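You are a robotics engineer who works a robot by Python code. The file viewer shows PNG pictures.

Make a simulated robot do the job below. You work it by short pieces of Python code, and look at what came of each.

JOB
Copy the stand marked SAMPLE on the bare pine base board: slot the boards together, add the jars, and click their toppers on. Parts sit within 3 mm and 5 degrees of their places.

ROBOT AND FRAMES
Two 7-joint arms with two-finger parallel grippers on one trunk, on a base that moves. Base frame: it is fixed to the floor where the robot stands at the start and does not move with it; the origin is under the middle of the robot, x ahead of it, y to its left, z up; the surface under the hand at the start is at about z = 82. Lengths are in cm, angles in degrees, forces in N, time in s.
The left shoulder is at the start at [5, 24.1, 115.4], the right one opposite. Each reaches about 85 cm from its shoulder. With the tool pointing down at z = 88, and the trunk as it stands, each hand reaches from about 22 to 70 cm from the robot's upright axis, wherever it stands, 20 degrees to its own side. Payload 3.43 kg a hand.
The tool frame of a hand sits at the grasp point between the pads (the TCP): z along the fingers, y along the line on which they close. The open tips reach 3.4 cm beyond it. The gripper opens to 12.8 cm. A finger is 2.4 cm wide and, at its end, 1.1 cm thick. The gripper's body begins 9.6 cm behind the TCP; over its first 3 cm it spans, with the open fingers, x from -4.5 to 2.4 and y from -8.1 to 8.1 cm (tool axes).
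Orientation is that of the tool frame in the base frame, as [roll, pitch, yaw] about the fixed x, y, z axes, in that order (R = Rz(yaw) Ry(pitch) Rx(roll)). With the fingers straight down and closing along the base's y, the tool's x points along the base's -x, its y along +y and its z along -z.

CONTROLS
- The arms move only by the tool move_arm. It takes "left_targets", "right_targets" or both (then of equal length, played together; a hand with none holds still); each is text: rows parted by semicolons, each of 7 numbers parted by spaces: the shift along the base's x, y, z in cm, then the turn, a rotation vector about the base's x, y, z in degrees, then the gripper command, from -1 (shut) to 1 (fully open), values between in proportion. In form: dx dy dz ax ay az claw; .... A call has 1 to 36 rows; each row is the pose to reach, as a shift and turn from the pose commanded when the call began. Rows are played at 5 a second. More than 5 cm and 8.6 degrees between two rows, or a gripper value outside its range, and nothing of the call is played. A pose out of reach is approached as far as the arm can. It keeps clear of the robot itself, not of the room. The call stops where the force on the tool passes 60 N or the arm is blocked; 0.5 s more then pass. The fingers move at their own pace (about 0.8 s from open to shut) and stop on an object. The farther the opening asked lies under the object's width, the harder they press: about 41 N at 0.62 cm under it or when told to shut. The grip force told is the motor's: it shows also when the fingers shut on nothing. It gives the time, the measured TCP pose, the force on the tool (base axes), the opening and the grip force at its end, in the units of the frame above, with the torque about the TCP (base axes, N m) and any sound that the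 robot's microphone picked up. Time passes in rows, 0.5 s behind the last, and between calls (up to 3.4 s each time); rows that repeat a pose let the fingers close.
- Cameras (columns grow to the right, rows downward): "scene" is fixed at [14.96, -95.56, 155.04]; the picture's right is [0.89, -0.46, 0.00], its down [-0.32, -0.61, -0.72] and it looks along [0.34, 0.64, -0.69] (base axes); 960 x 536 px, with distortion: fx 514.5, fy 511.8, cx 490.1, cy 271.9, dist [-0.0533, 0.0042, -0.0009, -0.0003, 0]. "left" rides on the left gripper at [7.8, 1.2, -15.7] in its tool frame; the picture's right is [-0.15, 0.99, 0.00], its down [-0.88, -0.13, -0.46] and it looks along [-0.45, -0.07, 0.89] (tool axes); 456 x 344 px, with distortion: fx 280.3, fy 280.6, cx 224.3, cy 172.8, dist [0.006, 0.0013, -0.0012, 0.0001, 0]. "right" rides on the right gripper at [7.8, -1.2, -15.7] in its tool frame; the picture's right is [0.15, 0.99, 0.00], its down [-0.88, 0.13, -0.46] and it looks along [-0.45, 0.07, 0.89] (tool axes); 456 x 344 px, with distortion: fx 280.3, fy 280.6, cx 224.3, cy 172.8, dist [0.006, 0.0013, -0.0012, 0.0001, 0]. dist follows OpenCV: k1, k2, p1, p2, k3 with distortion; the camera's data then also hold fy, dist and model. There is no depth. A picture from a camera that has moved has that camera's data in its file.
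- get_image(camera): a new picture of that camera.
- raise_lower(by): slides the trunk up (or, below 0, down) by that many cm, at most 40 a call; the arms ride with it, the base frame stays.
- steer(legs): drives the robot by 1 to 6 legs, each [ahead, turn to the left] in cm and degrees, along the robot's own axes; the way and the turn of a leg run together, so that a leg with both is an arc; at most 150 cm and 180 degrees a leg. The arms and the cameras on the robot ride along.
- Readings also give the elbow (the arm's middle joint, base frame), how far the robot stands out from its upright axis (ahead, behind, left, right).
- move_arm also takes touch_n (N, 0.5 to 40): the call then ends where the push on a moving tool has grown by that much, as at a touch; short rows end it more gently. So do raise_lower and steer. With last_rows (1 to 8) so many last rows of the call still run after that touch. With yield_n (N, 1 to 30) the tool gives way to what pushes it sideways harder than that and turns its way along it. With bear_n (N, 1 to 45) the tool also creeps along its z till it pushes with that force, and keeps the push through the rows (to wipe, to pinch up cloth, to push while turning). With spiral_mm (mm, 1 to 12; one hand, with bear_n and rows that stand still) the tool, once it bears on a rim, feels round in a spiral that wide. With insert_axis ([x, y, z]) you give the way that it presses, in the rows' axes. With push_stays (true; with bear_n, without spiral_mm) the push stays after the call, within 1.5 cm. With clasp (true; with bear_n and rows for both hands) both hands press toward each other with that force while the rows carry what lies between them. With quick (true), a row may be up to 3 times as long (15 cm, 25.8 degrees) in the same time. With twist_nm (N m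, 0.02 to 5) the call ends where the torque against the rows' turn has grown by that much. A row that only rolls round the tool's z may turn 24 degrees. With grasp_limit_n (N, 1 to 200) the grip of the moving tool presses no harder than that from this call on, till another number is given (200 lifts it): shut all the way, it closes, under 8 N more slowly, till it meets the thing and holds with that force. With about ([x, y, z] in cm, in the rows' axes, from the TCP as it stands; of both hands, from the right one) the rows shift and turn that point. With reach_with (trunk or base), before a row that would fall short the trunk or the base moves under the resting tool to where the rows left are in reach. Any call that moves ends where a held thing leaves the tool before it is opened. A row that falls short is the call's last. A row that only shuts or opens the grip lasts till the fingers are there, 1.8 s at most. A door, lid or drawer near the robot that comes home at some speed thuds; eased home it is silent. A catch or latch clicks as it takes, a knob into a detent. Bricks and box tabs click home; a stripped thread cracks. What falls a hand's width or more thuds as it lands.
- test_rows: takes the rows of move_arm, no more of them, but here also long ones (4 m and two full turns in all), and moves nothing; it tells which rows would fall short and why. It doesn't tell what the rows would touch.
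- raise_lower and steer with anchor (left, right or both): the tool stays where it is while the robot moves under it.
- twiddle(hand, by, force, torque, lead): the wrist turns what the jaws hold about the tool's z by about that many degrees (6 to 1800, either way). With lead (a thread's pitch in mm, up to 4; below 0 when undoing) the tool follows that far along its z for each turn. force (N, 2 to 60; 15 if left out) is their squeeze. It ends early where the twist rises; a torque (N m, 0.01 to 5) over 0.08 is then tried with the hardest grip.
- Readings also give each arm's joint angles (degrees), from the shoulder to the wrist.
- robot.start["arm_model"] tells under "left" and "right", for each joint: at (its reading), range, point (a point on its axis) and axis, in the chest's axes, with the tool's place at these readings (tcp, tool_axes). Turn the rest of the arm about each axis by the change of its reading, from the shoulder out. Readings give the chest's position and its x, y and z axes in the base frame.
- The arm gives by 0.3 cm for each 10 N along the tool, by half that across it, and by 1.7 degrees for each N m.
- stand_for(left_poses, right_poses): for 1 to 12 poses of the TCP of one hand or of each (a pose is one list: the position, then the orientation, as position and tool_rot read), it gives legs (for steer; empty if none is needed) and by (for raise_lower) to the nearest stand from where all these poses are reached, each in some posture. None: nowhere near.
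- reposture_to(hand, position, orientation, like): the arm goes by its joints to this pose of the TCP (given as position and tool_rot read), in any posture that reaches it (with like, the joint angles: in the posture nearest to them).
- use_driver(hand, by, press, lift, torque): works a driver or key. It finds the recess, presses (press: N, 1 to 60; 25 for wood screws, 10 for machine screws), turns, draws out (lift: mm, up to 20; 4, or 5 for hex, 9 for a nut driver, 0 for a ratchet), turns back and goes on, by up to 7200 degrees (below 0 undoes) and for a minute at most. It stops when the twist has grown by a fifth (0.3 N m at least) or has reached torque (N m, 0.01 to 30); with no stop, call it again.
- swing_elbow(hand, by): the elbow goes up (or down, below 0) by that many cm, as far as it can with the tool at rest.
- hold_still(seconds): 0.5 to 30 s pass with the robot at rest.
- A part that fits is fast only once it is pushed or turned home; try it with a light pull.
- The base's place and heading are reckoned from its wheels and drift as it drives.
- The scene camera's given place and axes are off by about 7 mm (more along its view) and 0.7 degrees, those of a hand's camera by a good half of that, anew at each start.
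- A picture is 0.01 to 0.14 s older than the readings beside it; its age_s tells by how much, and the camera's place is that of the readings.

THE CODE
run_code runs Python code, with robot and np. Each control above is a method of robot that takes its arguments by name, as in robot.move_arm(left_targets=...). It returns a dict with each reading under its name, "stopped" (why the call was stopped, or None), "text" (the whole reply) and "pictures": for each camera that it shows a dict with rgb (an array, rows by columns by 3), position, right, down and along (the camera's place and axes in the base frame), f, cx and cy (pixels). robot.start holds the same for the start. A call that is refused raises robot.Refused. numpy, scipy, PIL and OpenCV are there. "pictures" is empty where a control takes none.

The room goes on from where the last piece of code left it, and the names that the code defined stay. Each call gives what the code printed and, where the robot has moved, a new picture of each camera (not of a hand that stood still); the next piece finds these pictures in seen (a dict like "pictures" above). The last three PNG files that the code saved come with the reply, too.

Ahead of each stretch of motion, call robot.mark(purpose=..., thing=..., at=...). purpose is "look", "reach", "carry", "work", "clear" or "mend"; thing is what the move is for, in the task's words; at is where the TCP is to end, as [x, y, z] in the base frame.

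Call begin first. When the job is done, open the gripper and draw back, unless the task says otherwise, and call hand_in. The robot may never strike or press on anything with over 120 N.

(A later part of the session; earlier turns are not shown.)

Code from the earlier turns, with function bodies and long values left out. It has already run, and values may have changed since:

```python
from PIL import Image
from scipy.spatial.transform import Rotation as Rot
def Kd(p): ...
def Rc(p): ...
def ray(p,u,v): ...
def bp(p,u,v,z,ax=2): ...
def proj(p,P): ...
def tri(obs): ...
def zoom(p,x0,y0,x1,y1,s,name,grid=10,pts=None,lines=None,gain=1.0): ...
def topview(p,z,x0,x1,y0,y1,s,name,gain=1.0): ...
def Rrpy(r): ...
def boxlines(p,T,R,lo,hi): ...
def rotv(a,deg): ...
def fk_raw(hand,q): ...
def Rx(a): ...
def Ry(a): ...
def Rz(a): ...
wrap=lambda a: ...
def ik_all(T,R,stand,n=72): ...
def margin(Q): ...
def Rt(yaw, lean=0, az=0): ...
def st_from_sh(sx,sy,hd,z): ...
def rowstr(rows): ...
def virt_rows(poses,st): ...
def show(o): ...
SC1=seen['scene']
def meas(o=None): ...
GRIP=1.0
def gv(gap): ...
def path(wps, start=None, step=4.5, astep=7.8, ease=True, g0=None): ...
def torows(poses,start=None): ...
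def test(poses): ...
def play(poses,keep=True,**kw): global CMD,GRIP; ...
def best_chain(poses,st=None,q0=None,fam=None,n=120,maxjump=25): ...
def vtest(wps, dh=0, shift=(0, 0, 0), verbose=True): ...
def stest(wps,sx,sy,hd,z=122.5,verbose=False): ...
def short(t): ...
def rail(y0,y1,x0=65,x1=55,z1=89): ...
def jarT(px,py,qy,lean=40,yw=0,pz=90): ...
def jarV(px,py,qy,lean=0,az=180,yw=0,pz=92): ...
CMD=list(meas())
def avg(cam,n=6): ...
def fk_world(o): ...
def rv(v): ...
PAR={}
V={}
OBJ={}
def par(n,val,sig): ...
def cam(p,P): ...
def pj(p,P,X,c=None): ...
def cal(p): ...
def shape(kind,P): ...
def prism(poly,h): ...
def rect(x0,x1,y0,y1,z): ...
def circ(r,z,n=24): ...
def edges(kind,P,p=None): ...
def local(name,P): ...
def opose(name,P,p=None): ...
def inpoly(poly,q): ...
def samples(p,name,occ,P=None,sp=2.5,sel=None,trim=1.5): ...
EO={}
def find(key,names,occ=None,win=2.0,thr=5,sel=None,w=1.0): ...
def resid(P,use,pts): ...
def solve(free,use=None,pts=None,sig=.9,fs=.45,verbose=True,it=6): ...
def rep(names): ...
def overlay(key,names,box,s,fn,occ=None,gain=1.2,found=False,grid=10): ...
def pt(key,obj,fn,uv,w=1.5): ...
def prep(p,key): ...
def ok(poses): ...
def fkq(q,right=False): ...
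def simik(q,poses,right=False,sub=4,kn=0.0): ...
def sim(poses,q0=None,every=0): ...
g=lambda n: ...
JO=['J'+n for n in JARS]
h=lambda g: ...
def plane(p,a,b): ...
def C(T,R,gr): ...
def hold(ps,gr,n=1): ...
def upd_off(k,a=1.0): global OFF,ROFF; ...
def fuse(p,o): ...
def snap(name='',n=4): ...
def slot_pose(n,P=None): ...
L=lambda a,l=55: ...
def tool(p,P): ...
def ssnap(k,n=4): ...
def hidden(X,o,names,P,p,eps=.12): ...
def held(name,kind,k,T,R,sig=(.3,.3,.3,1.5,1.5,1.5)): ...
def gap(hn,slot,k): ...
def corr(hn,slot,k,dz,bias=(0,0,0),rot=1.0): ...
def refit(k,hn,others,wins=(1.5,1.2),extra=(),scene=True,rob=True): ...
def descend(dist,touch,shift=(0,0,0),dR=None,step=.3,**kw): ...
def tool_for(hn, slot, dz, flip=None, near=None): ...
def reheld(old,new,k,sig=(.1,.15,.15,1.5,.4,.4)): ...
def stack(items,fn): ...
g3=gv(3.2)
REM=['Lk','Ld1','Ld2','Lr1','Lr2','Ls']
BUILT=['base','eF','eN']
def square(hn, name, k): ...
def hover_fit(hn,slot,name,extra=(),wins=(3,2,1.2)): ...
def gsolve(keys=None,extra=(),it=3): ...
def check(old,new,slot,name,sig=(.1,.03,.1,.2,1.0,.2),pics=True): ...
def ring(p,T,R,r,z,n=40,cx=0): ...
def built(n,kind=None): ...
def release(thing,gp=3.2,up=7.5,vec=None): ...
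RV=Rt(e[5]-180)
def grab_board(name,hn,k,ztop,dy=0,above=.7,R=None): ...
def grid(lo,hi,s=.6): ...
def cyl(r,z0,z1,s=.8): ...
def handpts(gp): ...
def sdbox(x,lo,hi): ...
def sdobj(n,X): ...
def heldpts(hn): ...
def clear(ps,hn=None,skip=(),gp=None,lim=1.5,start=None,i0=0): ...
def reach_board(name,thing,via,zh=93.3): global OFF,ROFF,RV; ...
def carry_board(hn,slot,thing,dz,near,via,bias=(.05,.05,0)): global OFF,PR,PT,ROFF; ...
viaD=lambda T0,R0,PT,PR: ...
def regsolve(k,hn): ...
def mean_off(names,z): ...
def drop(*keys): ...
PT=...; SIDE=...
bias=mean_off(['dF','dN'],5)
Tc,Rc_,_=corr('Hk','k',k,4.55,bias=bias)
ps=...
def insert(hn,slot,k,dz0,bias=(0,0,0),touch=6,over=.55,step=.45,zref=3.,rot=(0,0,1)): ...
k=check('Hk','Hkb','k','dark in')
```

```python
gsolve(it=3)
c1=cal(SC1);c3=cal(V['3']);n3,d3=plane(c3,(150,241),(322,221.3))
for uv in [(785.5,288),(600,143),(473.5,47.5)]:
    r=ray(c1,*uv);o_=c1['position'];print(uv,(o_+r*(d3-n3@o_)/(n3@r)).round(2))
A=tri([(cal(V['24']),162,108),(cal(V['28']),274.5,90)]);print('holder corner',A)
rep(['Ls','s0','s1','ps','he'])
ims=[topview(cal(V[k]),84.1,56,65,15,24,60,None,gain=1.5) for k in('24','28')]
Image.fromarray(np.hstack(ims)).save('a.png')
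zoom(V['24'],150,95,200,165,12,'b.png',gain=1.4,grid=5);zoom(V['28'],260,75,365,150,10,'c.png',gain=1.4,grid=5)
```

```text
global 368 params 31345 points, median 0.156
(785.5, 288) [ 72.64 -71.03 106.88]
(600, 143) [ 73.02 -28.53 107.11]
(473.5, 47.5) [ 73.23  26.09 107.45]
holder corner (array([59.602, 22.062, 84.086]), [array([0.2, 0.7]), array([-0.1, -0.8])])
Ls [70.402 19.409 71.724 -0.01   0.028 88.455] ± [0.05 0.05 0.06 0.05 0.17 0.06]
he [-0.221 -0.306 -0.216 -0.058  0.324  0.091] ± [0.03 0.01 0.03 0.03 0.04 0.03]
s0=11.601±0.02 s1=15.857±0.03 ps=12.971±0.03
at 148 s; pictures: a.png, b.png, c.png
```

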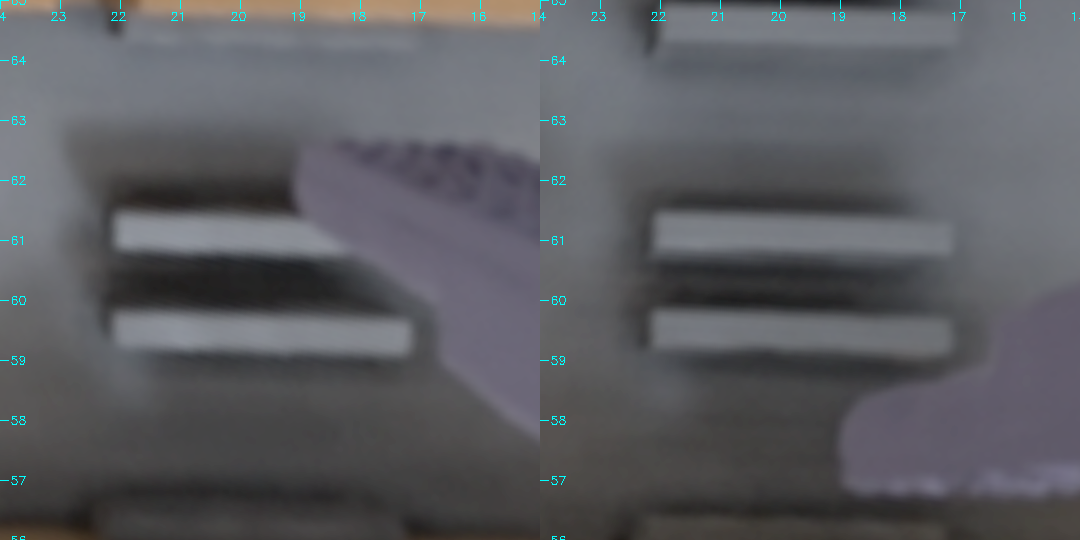

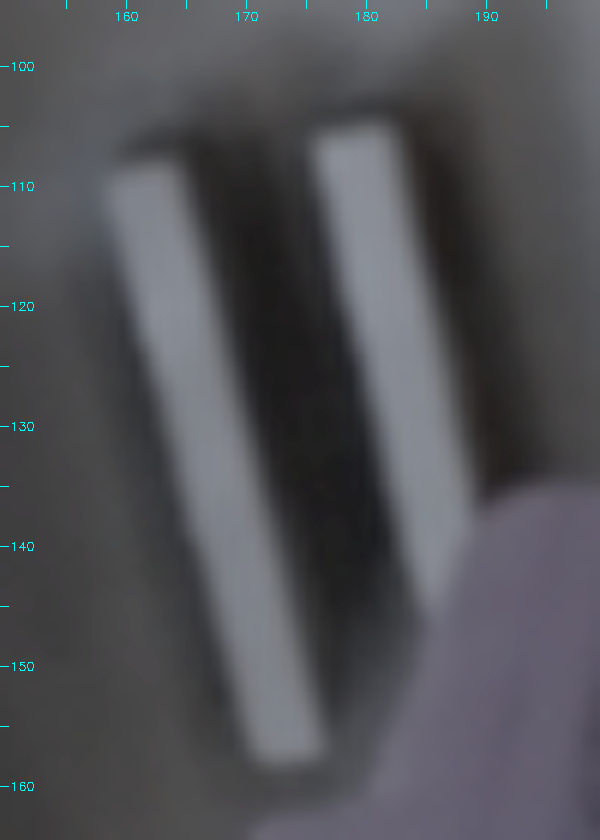

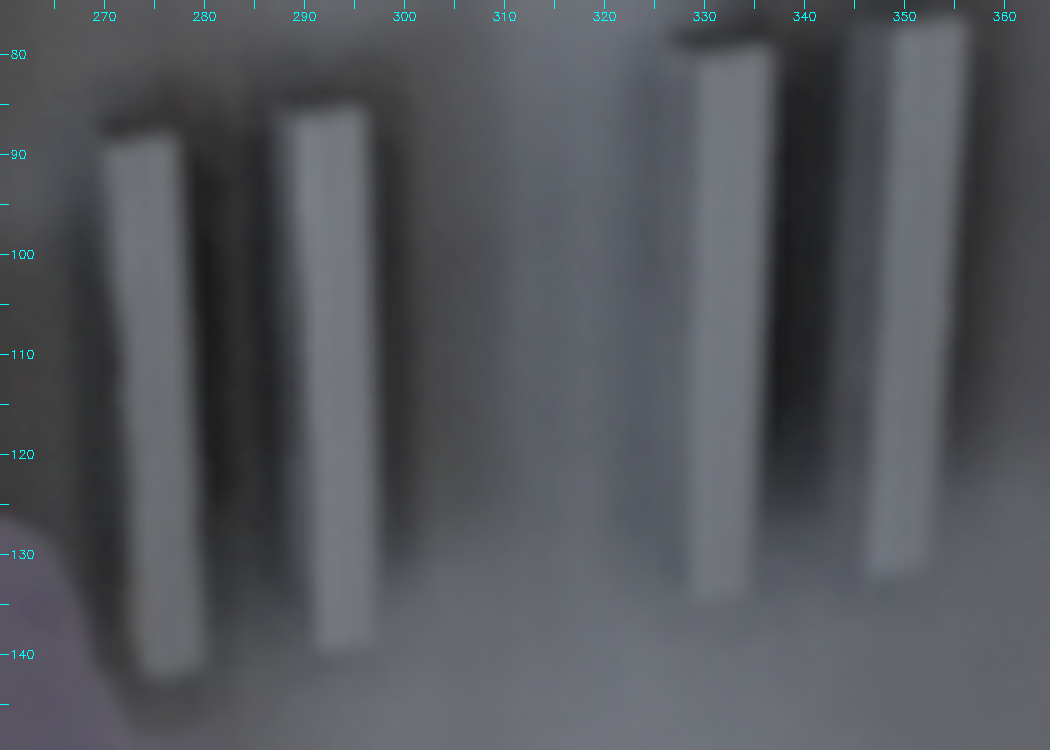

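```python
print('poster edge',[bp(c1,u,v,-71.0,1).round(1) for u,v in[(789,277),(850,185),(951,27)]])
_sd=sdobj
def sdobj(n,X):
    if n=='shelf':
        u=np.maximum(X[:,2]-109.2,0);xe=72.65+(X[:,1]+71)*.006
        return sdbox(np.c_[X[:,0]-xe-u*.25,X[:,1:]],[0,-71.5,107.0],[20,26.5,160])
    return _sd(n,X)
e=PAR['Ls'];yw=e[5]-90;RS=Rt(yw-90,4.5,yw);zs=RS[:,2];piv=np.array([e[0],e[1],83.5]);GS=piv-zs*(88.1-83.5)/-zs[2];print(GS)
T0,R0=CMD;PRE=GS-zs*3.6
w1=[(T0+[0,0,7.5],R0,g3),([53,-52,101.5],R0,g3),([57,-38,100],R0,g3),([61,-12,98],R0,g3),([64,12,94],RS,g3),([66.5,e[1]+.1,91.9],RS,g3)]
w2=[(PRE,RS,g3),(GS,RS,g3)]
w3=[(GS-zs*1.7,RS,-1),(GS+[-3.5,0,3.2],RS,-1),([63,15,97],RS,-1),([59,-10,102],R0,-1),([54,-35,105.5],R0,-1),([48.8,-57.8,106],R0,-1),([48.8,-57.8,100],R0,-1)]
pa=path(w1);pb=path(w2,start=pa[-1][:2],step=1.5);pc=path(w3,start=pb[-1][:2])
sim(pa+pb+pc,every=4);clear(pa+pb,i0=3);clear(pc[:8],start=pb[-1][:2],skip=['Ls'])
```

```text
poster edge [array([ 72. , -71. , 109.1]), array([ 74.7, -71. , 122.6]), array([ 78. , -71. , 139.8])]
[70.04  19.418 88.1  ]
   [ 49. -58.  93.] [ 73.  13. -77.  81.  72. -97.   9.] 0.0 [ 52. -28. 114.]
   [ 55. -48. 101.] [  82.   33.  -74.   96.   84. -102.    6.] 0.0 [ 56. -19. 119.]
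   [ 58. -30.  99.] [ 79.  66. -75. 115.  87. -96.  -8.] 0.0 [ 53.  -1. 120.]
   [ 61. -13.  98.] [ 75.  97. -77. 117.  90. -87. -35.] 0.0 [ 43.  11. 123.]
   [63.  5. 95.] [ 73. 115. -87. 103.  93. -74. -68.] 0.0 [ 34.  15. 126.]
   [66. 20. 92.] [ 77. 110. -98.  68. 103. -68. -99.] 0.0 [ 36.  14. 124.]
   [70. 19. 90.] [  78.  101. -102.   57.  107.  -67. -103.] 0.0 [ 40.  12. 123.]
   [66. 19. 92.] [ 77. 111. -98.  71. 102. -68. -98.] 0.0 [ 36.  14. 124.]
   [ 61.   6. 100.] [ 72. 120. -80. 105.  96. -80. -69.] 0.0 [ 32.  15. 127.]
   [ 59. -11. 102.] [ 71. 102. -67. 121.  95. -92. -36.] 0.0 [ 40.  12. 125.]
   [ 55. -28. 105.] [  78.   70.  -64.  122.   94. -106.   -4.] 0.0 [ 52.   1. 121.]
   [ 52. -45. 106.] [  88.   38.  -74.  105.   92. -105.   12.] 0.0 [ 57. -16. 122.]
   [ 49. -58. 102.] [ 90.  14. -84.  81.  89. -97.  12.] 0.0 [ 54. -29. 123.]
SIM n 50 err 0.0 margins [77. 26. 40. 20. 53.  8. 68.] end [ 89.  15. -86.  82.  88. -94.  12.] elbow xmax 57.0 zmin 114.0 maxstep 13.0
CLEAR 27 {('fing', 'eN'): (-0.11, 4), ('fing', 'Ls'): (0.83, 26), ('body', 'shelf'): (-0.15, 26)}
CLEAR 8 {('body', 'shelf'): (0.01, 0)}
at 148 s; pictures: none, as the robot has not moved
```

```python
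release('dark divider');built('k');R0=CMD[1];OFF=np.array([-.05,-.05,.1]);ROFF=np.zeros(3)
w1=[([55,-54.5,99.5],R0,g3),([57.8,-42,99.5],R0,g3),([61,-12,98],R0,g3),([63.5,12,94],RS,g3),C([65.8,e[1]+.1,91.8],RS,g3)]
pa=path(w1);sim(pa);r=clear(pa)
if min([v[0] for v in r.values()]+[9])>.6 and ok(pa):
    robot.mark(purpose='reach',thing='sign board',at=GS.tolist())
    o=play(pa);k=snap('sign pre');sk=ssnap(k);adj=[OBJ[n]['adj'] for n in BUILT if OBJ[n].get('adj')]
    for win in(2.5,1.5,1.2):
        find(k,REM,occ=REM+JO,win=win,thr=4);find(sk,BUILT,win=win);solve(['p'+k]+adj,use=[u for u in EO if u[0] in(k,sk)],it=3,verbose=win==1.2)
    rep(['p'+k]+adj);overlay(k,REM,(160,0,400,250),4,'a.png',gain=1.4);zoom(V[sk],400,0,560,180,6,'b.png',gain=1.3)
```

```text
t: 149.0 | stopped: None | position: [48.78, -57.62, 98.41] | tool_rot: [179.9, -0.5, 88.7] | ft_force: [0.0, -0.7, -0.4] | moment: [-0.01, 0.04, 0.0] | finger_gap: 3.17 | finger_force: 0.0 | joint angles: [77.1, 13.1, -72.5, 81.9, 75.2, -102.7, 10.1] | elbow: [52.73, -28.36, 116.01] | robot x, y, heading: [7.49, -31.47, -36.2] | chest position: [7.09, -31.65, 122.28]
   left joints allow a turn about the tool's z of : [180.0, -160.0]
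   meas-target [-0.11  0.2   0.06] [-0.1  0.   0.2]
SIM n 20 err 0.0 margins [90. 30. 48. 26. 61. 13. 73.] end [ 76. 111. -99.  70. 103. -67. -99.] elbow xmax 56.0 zmin 117.0 maxstep 11.0
CLEAR 20 {('fing', 'Ls'): (1.49, 19)}
TEST 20 every row is in reach
t: 153.5 | stopped: None | position: [65.73, 19.75, 91.51] | tool_rot: [175.6, 0.3, 88.3] | ft_force: [-0.1, 0.3, -0.1] | moment: [0.03, 0.04, -0.01] | finger_gap: 3.17 | finger_force: 0.1 | joint angles: [68.5, 110.0, -95.7, 68.6, 108.4, -64.7, -101.1] | elbow: [36.25, 13.52, 125.3] | robot x, y, heading: [7.49, -31.47, -36.2] | chest position: [7.16, -31.72, 122.29]
   left joints allow a turn about the tool's z of : [70.0, -280.0]
   meas-target [-0.12  0.19 -0.19] [-0.3   0.11 -0.15]
pic 42 sign pre est-cmd [-0.1   0.23 -0.14] [-0.3   0.12 -0.21]
n 1157 median|r| 0.122
p42 [-0.063  0.002 -0.012 -0.002  0.013  0.011] ± [0.02 0.05 0.05 0.06 0.06 0.06]
AeF [ 0.047  0.024  0.007 -0.157  0.01  -0.058] ± [0.03 0.02 0.02 0.14 0.05 0.18]
AeN [ 0.062  0.009  0.008 -0.151  0.009  0.189] ± [0.03 0.03 0.02 0.24 0.05 0.26]
ArB [-0.024 -0.05   0.015  0.295 -0.086 -0.11 ] ± [0.06 0.06 0.08 0.45 0.24 0.16]
ArF [ 0.007 -0.069  0.022 -0.12   0.034 -0.   ] ± [0.06 0.04 0.09 0.37 0.26 0.13]
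AdF [ 0.077 -0.054 -0.001  0.126  0.032  0.087] ± [0.05 0.06 0.08 0.45 0.26 0.18]
AdN [ 0.086 -0.059 -0.005  0.045  0.033  0.077] ± [0.05 0.06 0.08 0.46 0.26 0.2 ]
Ak [-0.032 -0.117  0.033  0.208 -0.015 -0.023] ± [0.09 0.06 0.09 0.56 0.28 0.22]
at 153 s; pictures: scene, left, a.png, b.png
```

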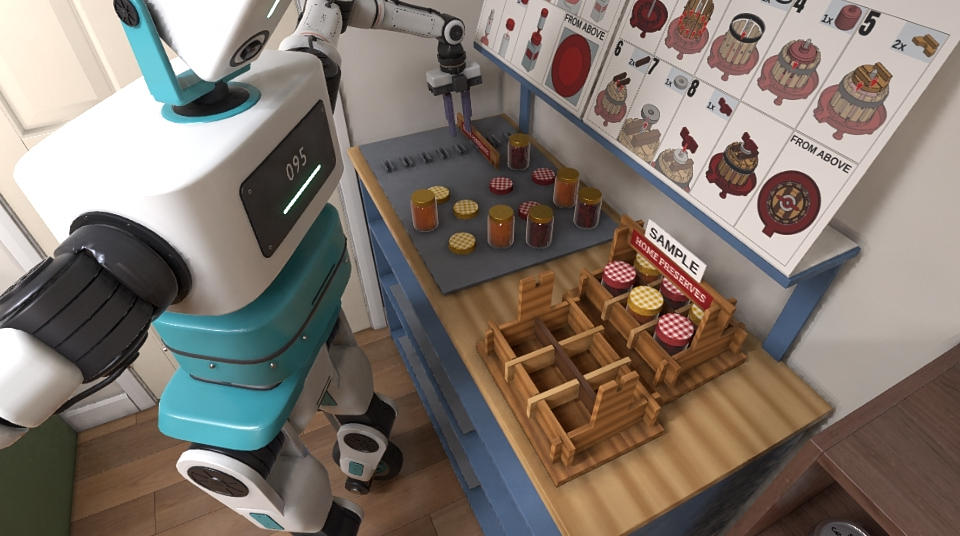

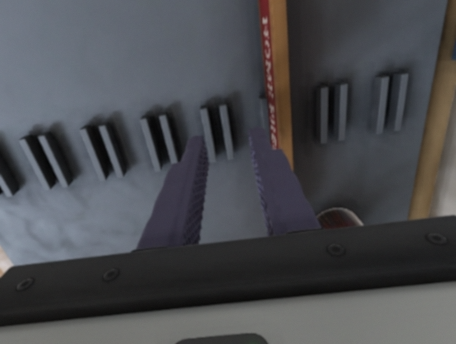

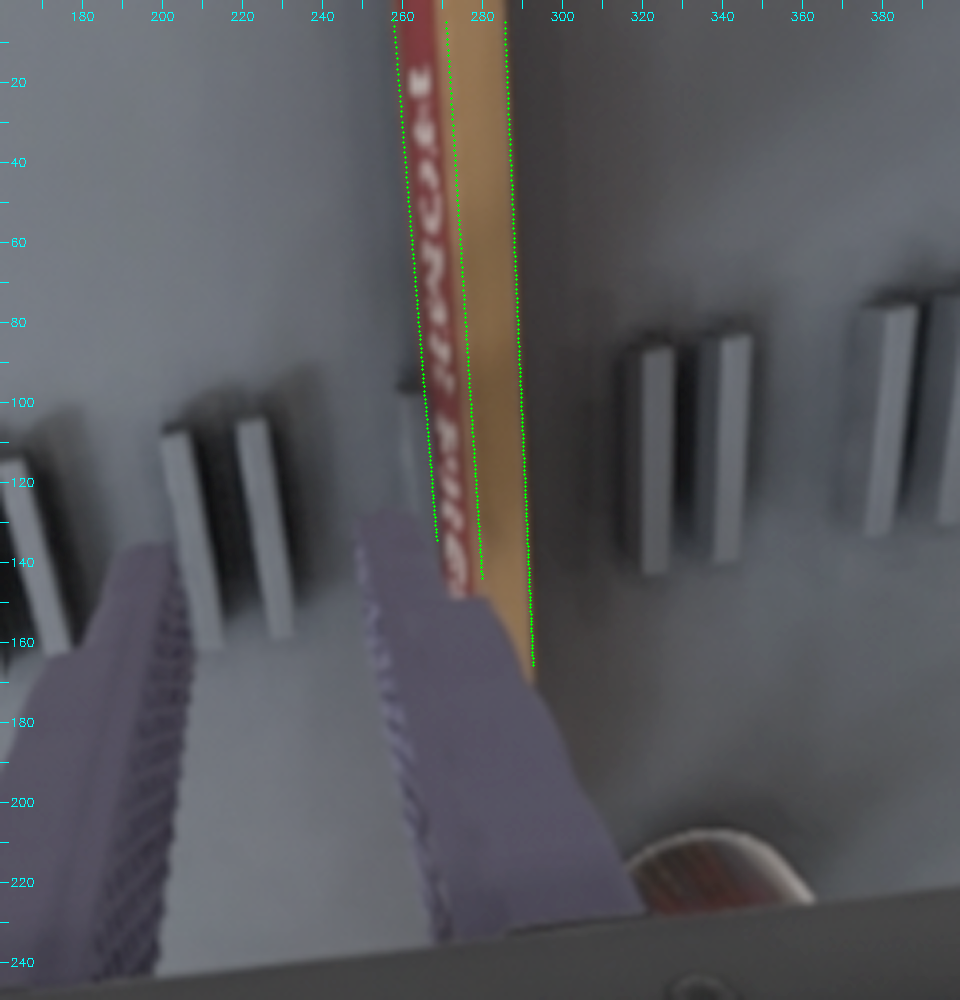

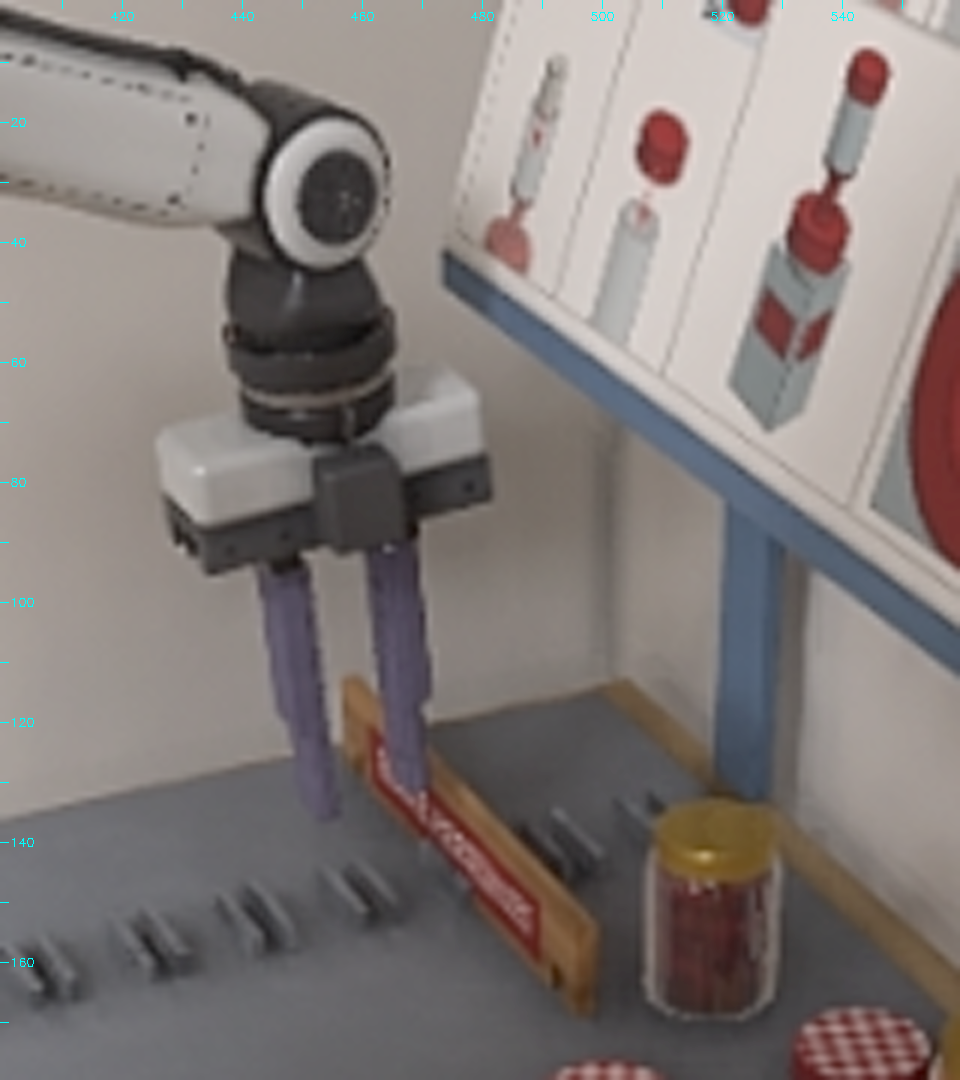

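```python
upd_off(k,1.0);print(OFF,ROFF)
ps=path([C(GS-zs*3.55,RS,g3)],step=1.1,ease=False);ps+=path([C(GS,RS,g3)],start=ps[-1][:2],step=1.2,ease=False)
o=play(ps,touch_n=5)
if o['stopped'] is None:
    o=play(hold(ps[-1],-1));k=snap('sign gripped');zoom(V[k],160,0,400,250,4,'a.png',gain=1.4);zoom(V[ssnap(k)],400,0,560,180,6,'b.png',gain=1.3)
```

```text
[-0.161  0.234 -0.15 ] [-0.298  0.136 -0.199]
t: 157.0 | stopped: None | position: [70.3, 19.42, 88.24] | tool_rot: [175.4, -0.3, 88.8] | ft_force: [0.5, 0.2, 0.8] | moment: [0.02, 0.01, 0.0] | finger_gap: 3.17 | finger_force: 0.0 | joint angles: [67.3, 98.4, -99.5, 54.3, 113.8, -62.1, -104.7] | elbow: [41.87, 11.27, 122.92] | robot x, y, heading: [7.49, -31.47, -36.2] | chest position: [7.16, -31.72, 122.29]
   left joints allow a turn about the tool's z of : [60.0, -270.0]
   meas-target [ 0.1   0.24 -0.01] [-0.    0.03  0.15]
t: 157.7 | stopped: None | position: [70.3, 19.5, 88.28] | tool_rot: [175.5, -0.3, 88.7] | ft_force: [-1.8, 0.5, 0.2] | moment: [-0.03, 0.09, -0.07] | finger_gap: 0.78 | finger_force: 41.3 | joint angles: [67.2, 98.4, -99.5, 54.3, 113.7, -62.2, -104.8] | elbow: [41.87, 11.27, 122.92] | robot x, y, heading: [7.48, -31.47, -36.2] | chest position: [7.15, -31.73, 122.29]
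   left_mean force : [-0.73, 0.05, 0.28]
   right_mean force : [0.29, -0.07, -0.16]
   left joints allow a turn about the tool's z of : [60.0, -270.0]
   meas-target [0.1  0.32 0.03] [0.   0.13 0.05]
pic 43 sign gripped est-cmd [0.01 0.27 0.02] [0.03 0.13 0.05]
at 158 s; pictures: scene, left, a.png, b.png
```

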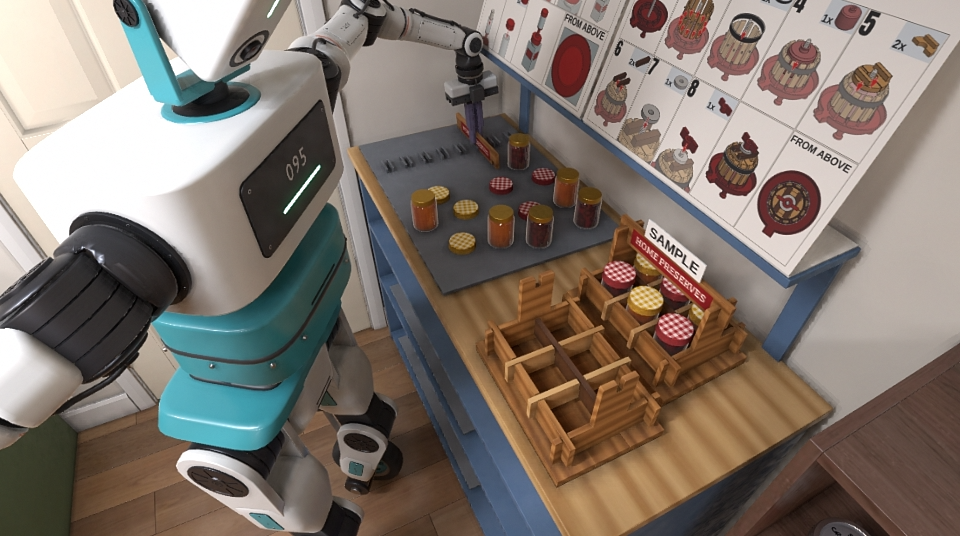

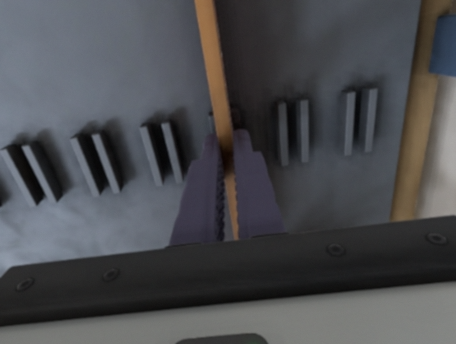

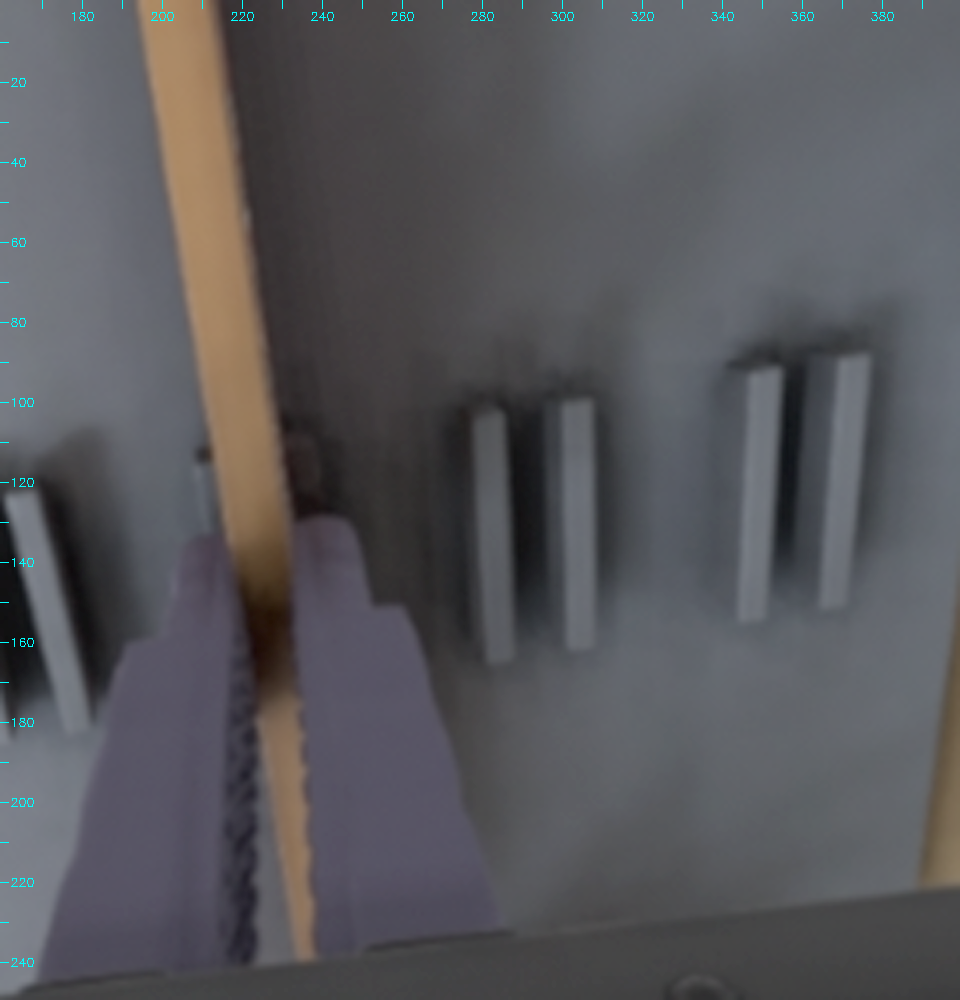

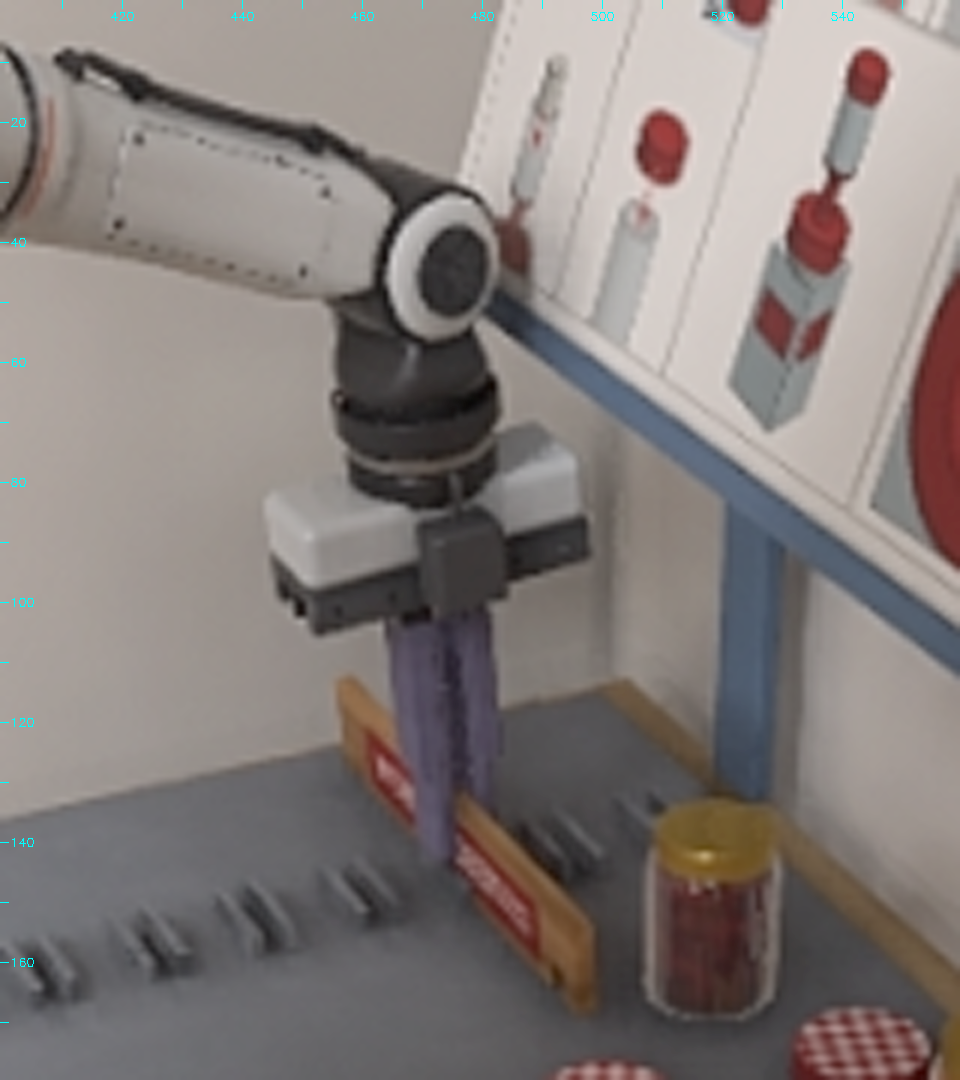

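```python
REM.remove('Ls');OBJ['Hs']=dict(kind='sign',mode='held',pose='Hs')
Tt,Rt_=tool(V[k],PAR);T,R=opose('Ls',PAR);top=T+[0,0,PAR['s1'][0]];tt=Rt_.T@(top-Tt);r=Rt_.T@R
w_=np.array([0,np.sign(r[1,1]),0.]);u_=r[:,0]*[1,0,1];u_/=np.linalg.norm(u_);r=np.c_[u_,w_,np.cross(u_,w_)];tt[1]=0
par('Hs',np.zeros(6),[.12,.06,.12,.2,.3,.15]);OBJ['Hs'].update(T0=tt-r[:,2]*PAR['s1'][0],R0=r);print(tt)
PT,PR=tool_for('Hs','s',4.1,near=RV);print(PT);T0,R0=CMD;OFF=np.array([0,-.05,.1]);ROFF=np.zeros(3)
ps=path([(T0-zs*1.7+[-.1,0,0],R0,-1)],step=.9,ease=False)
ps+=path([(T0+[-3.5,0,3.0],R0,-1),([63,15,96.5],R0,-1),([59,-10,102],PR,-1),([54,-33,106],PR,-1),(PT+[.8,5,2],PR,-1),(PT+[0,.3,1.5],PR,-1),C(PT,PR,-1)],start=ps[-1][:2]);sim(ps);r=clear(ps,'Hs',i0=2)
if ok(ps):
    robot.mark(purpose='carry',thing='sign board',at=(PT-[0,0,4.1]).tolist())
    o=play(ps);k=hover_fit('Hs','s','sign hover',extra=['AeF','AeN'])
```

```text
[-0.047  0.     0.705]
[ 48.727 -57.772 104.461]
SIM n 23 err 0.0 margins [80. 26. 49. 20. 52.  3. 69.] end [  89.   14.  -79.   81.   88. -101.   12.] elbow xmax 57.0 zmin 119.0 maxstep 12.0
CLEAR 23 {('body', 'shelf'): (1.04, 2), ('held', 'eF'): (0.66, 22), ('held', 'eN'): (0.66, 22)}
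TEST 23 every row is in reach
t: 162.8 | stopped: None | position: [48.8, -57.65, 104.14] | tool_rot: [180.0, -0.2, 88.8] | ft_force: [0.0, 0.2, 0.2] | moment: [0.01, -0.03, 0.01] | finger_gap: 0.78 | finger_force: 40.7 | joint angles: [91.7, 14.6, -82.2, 81.4, 90.4, -98.7, 11.8] | elbow: [53.43, -28.74, 123.31] | robot x, y, heading: [7.49, -31.47, -36.2] | chest position: [7.17, -31.72, 122.26]
   left joints allow a turn about the tool's z of : [180.0, -160.0]
   meas-target [ 0.07  0.07 -0.22] [-0.15  0.01  0.24]
pic 44 sign hover est-cmd [ 0.05  0.1  -0.15] [-0.11 -0.06  0.19]
n 1857 median|r| 0.143
p44 [-0.026 -0.077  0.067 -0.015  0.005  0.039] ± [0.02 0.02 0.02 0.05 0.05 0.04]
Hs [-0.075  0.019 -0.023 -0.023  0.046  0.   ] ± [0.06 0.04 0.04 0.14 0.19 0.07]
AeF [ 0.042  0.014  0.014 -0.127  0.005 -0.157] ± [0.02 0.02 0.02 0.16 0.05 0.17]
AeN [0.042 0.008 0.006 0.203 0.004 0.185] ± [0.02 0.02 0.02 0.25 0.05 0.23]
held-slot [ 0.02  -0.039  3.897] rot [-0.17 -0.07  0.23]
at 163 s; pictures: scene, left, a.png, b.png
```

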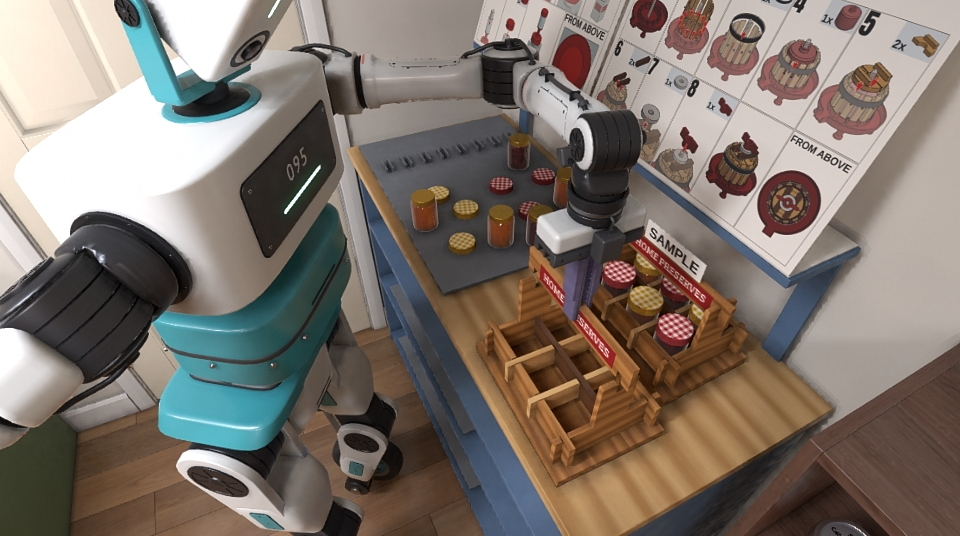

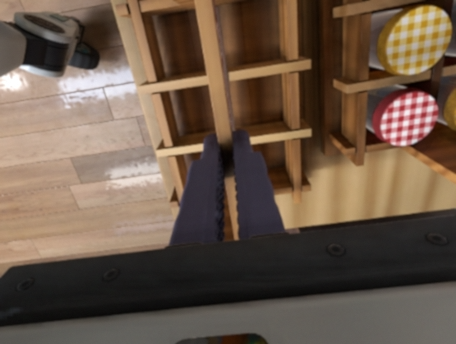

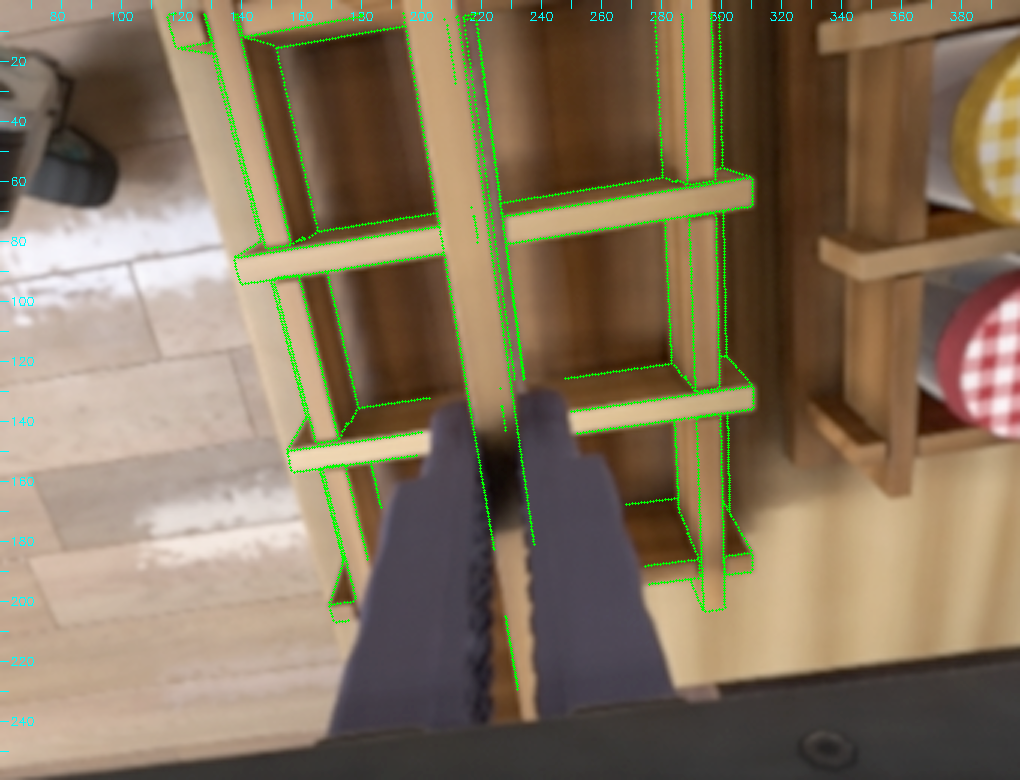

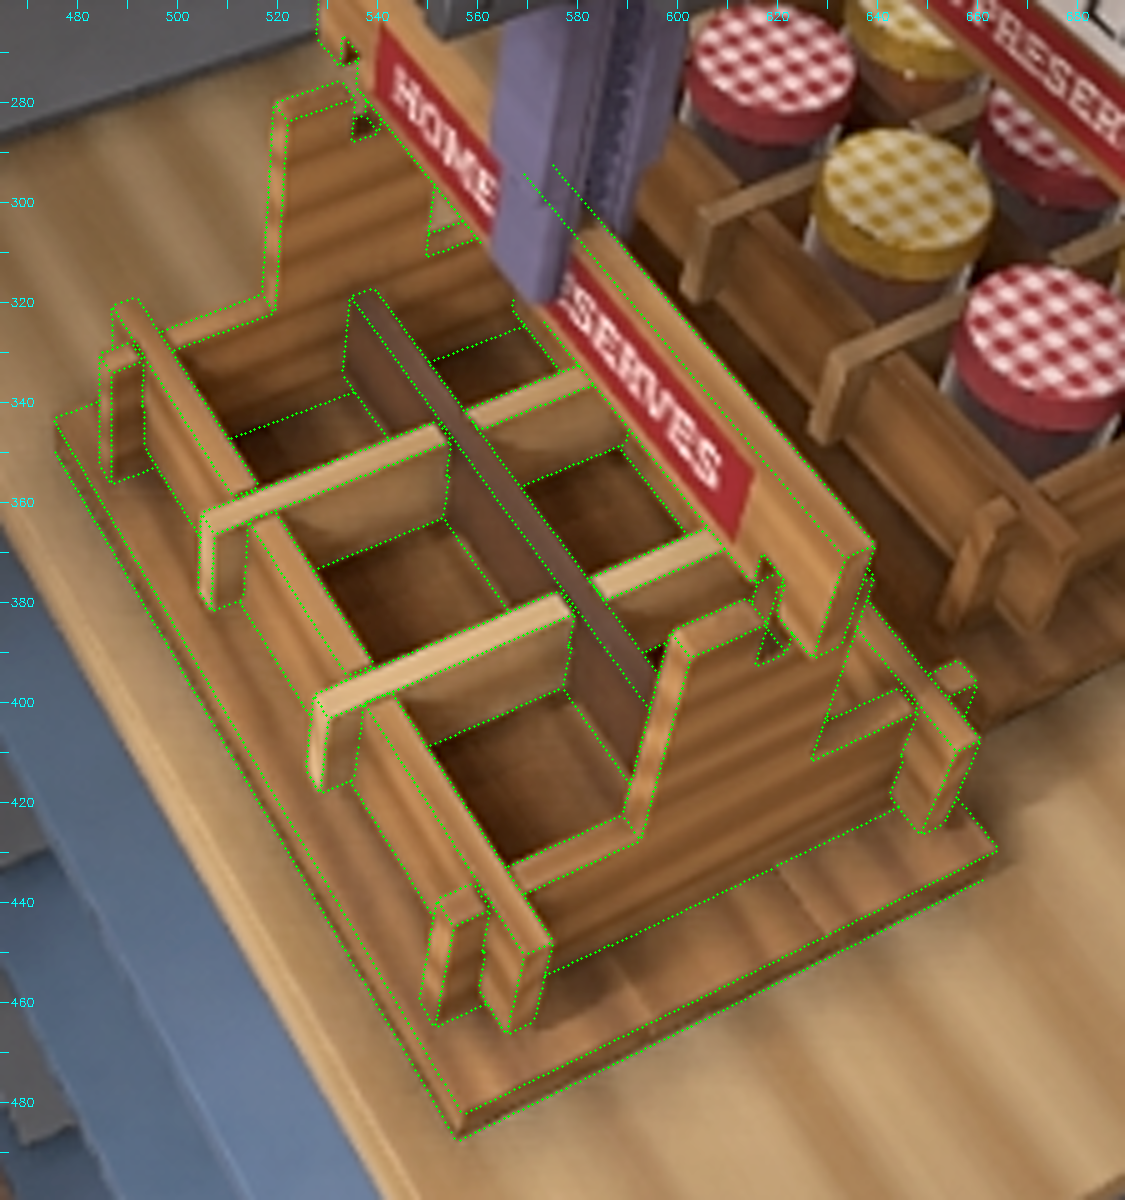

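```python
robot.mark(purpose='work',thing='sign board: into the posts',at=(PT-[0,0,4.1]).tolist())
o=insert('Hs','s',k,3.65,bias=mean_off(['eF','eN'],14),zref=12.,rot=(0,0,.8),step=.4);k=check('Hs','Hsb','s','sign in');drop(k)
```

```text
bias [0.043 0.    0.   ]
held-slot [ 0.02  -0.039  3.897] rot [-0.17 -0.07  0.23]
t: 165.8 | stopped: stopped in row 12 (left hand): the force on the tool changed by as much as was asked; the commanded pose now lies on the row's line, as far along as the tool got | position: [48.83, -57.46, 100.48] | tool_rot: [180.0, -0.3, 88.7] | ft_force: [-0.5, -0.4, 0.9] | moment: [0.03, -0.01, -0.03] | finger_gap: 0.78 | finger_force: 41.0 | joint angles: [88.0, 15.0, -83.7, 82.2, 87.4, -95.7, 11.8] | elbow: [53.8, -28.4, 121.19] | robot x, y, heading: [7.49, -31.47, -36.2] | chest position: [7.16, -31.72, 122.25]
   left joints allow a turn about the tool's z of : [180.0, -160.0]
   stopped in row 12 (left hand) : the force on the tool changed by as much as was asked; the commanded pose now lies on the row's line, as far along as the tool got
   meas-target [0.06 0.26 0.57] [-0.05  0.    0.32]
   sank 3.66
pic 45 sign in est-cmd [-0.06 -0.12  0.05] [-0.01 -0.   -0.01]
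n 1925 median|r| 0.155
p45 [-0.033 -0.097  0.059 -0.011 -0.027  0.018] ± [0.01 0.01 0.02 0.05 0.05 0.03]
Hsb [-0.011  0.003 -0.034  0.007  0.054  0.009] ± [0.07 0.03 0.04 0.1  0.24 0.07]
held-slot [-0.006 -0.011  0.172] rot [-0.18 -0.04  0.15]
at 166 s; pictures: scene, left, b.png
```

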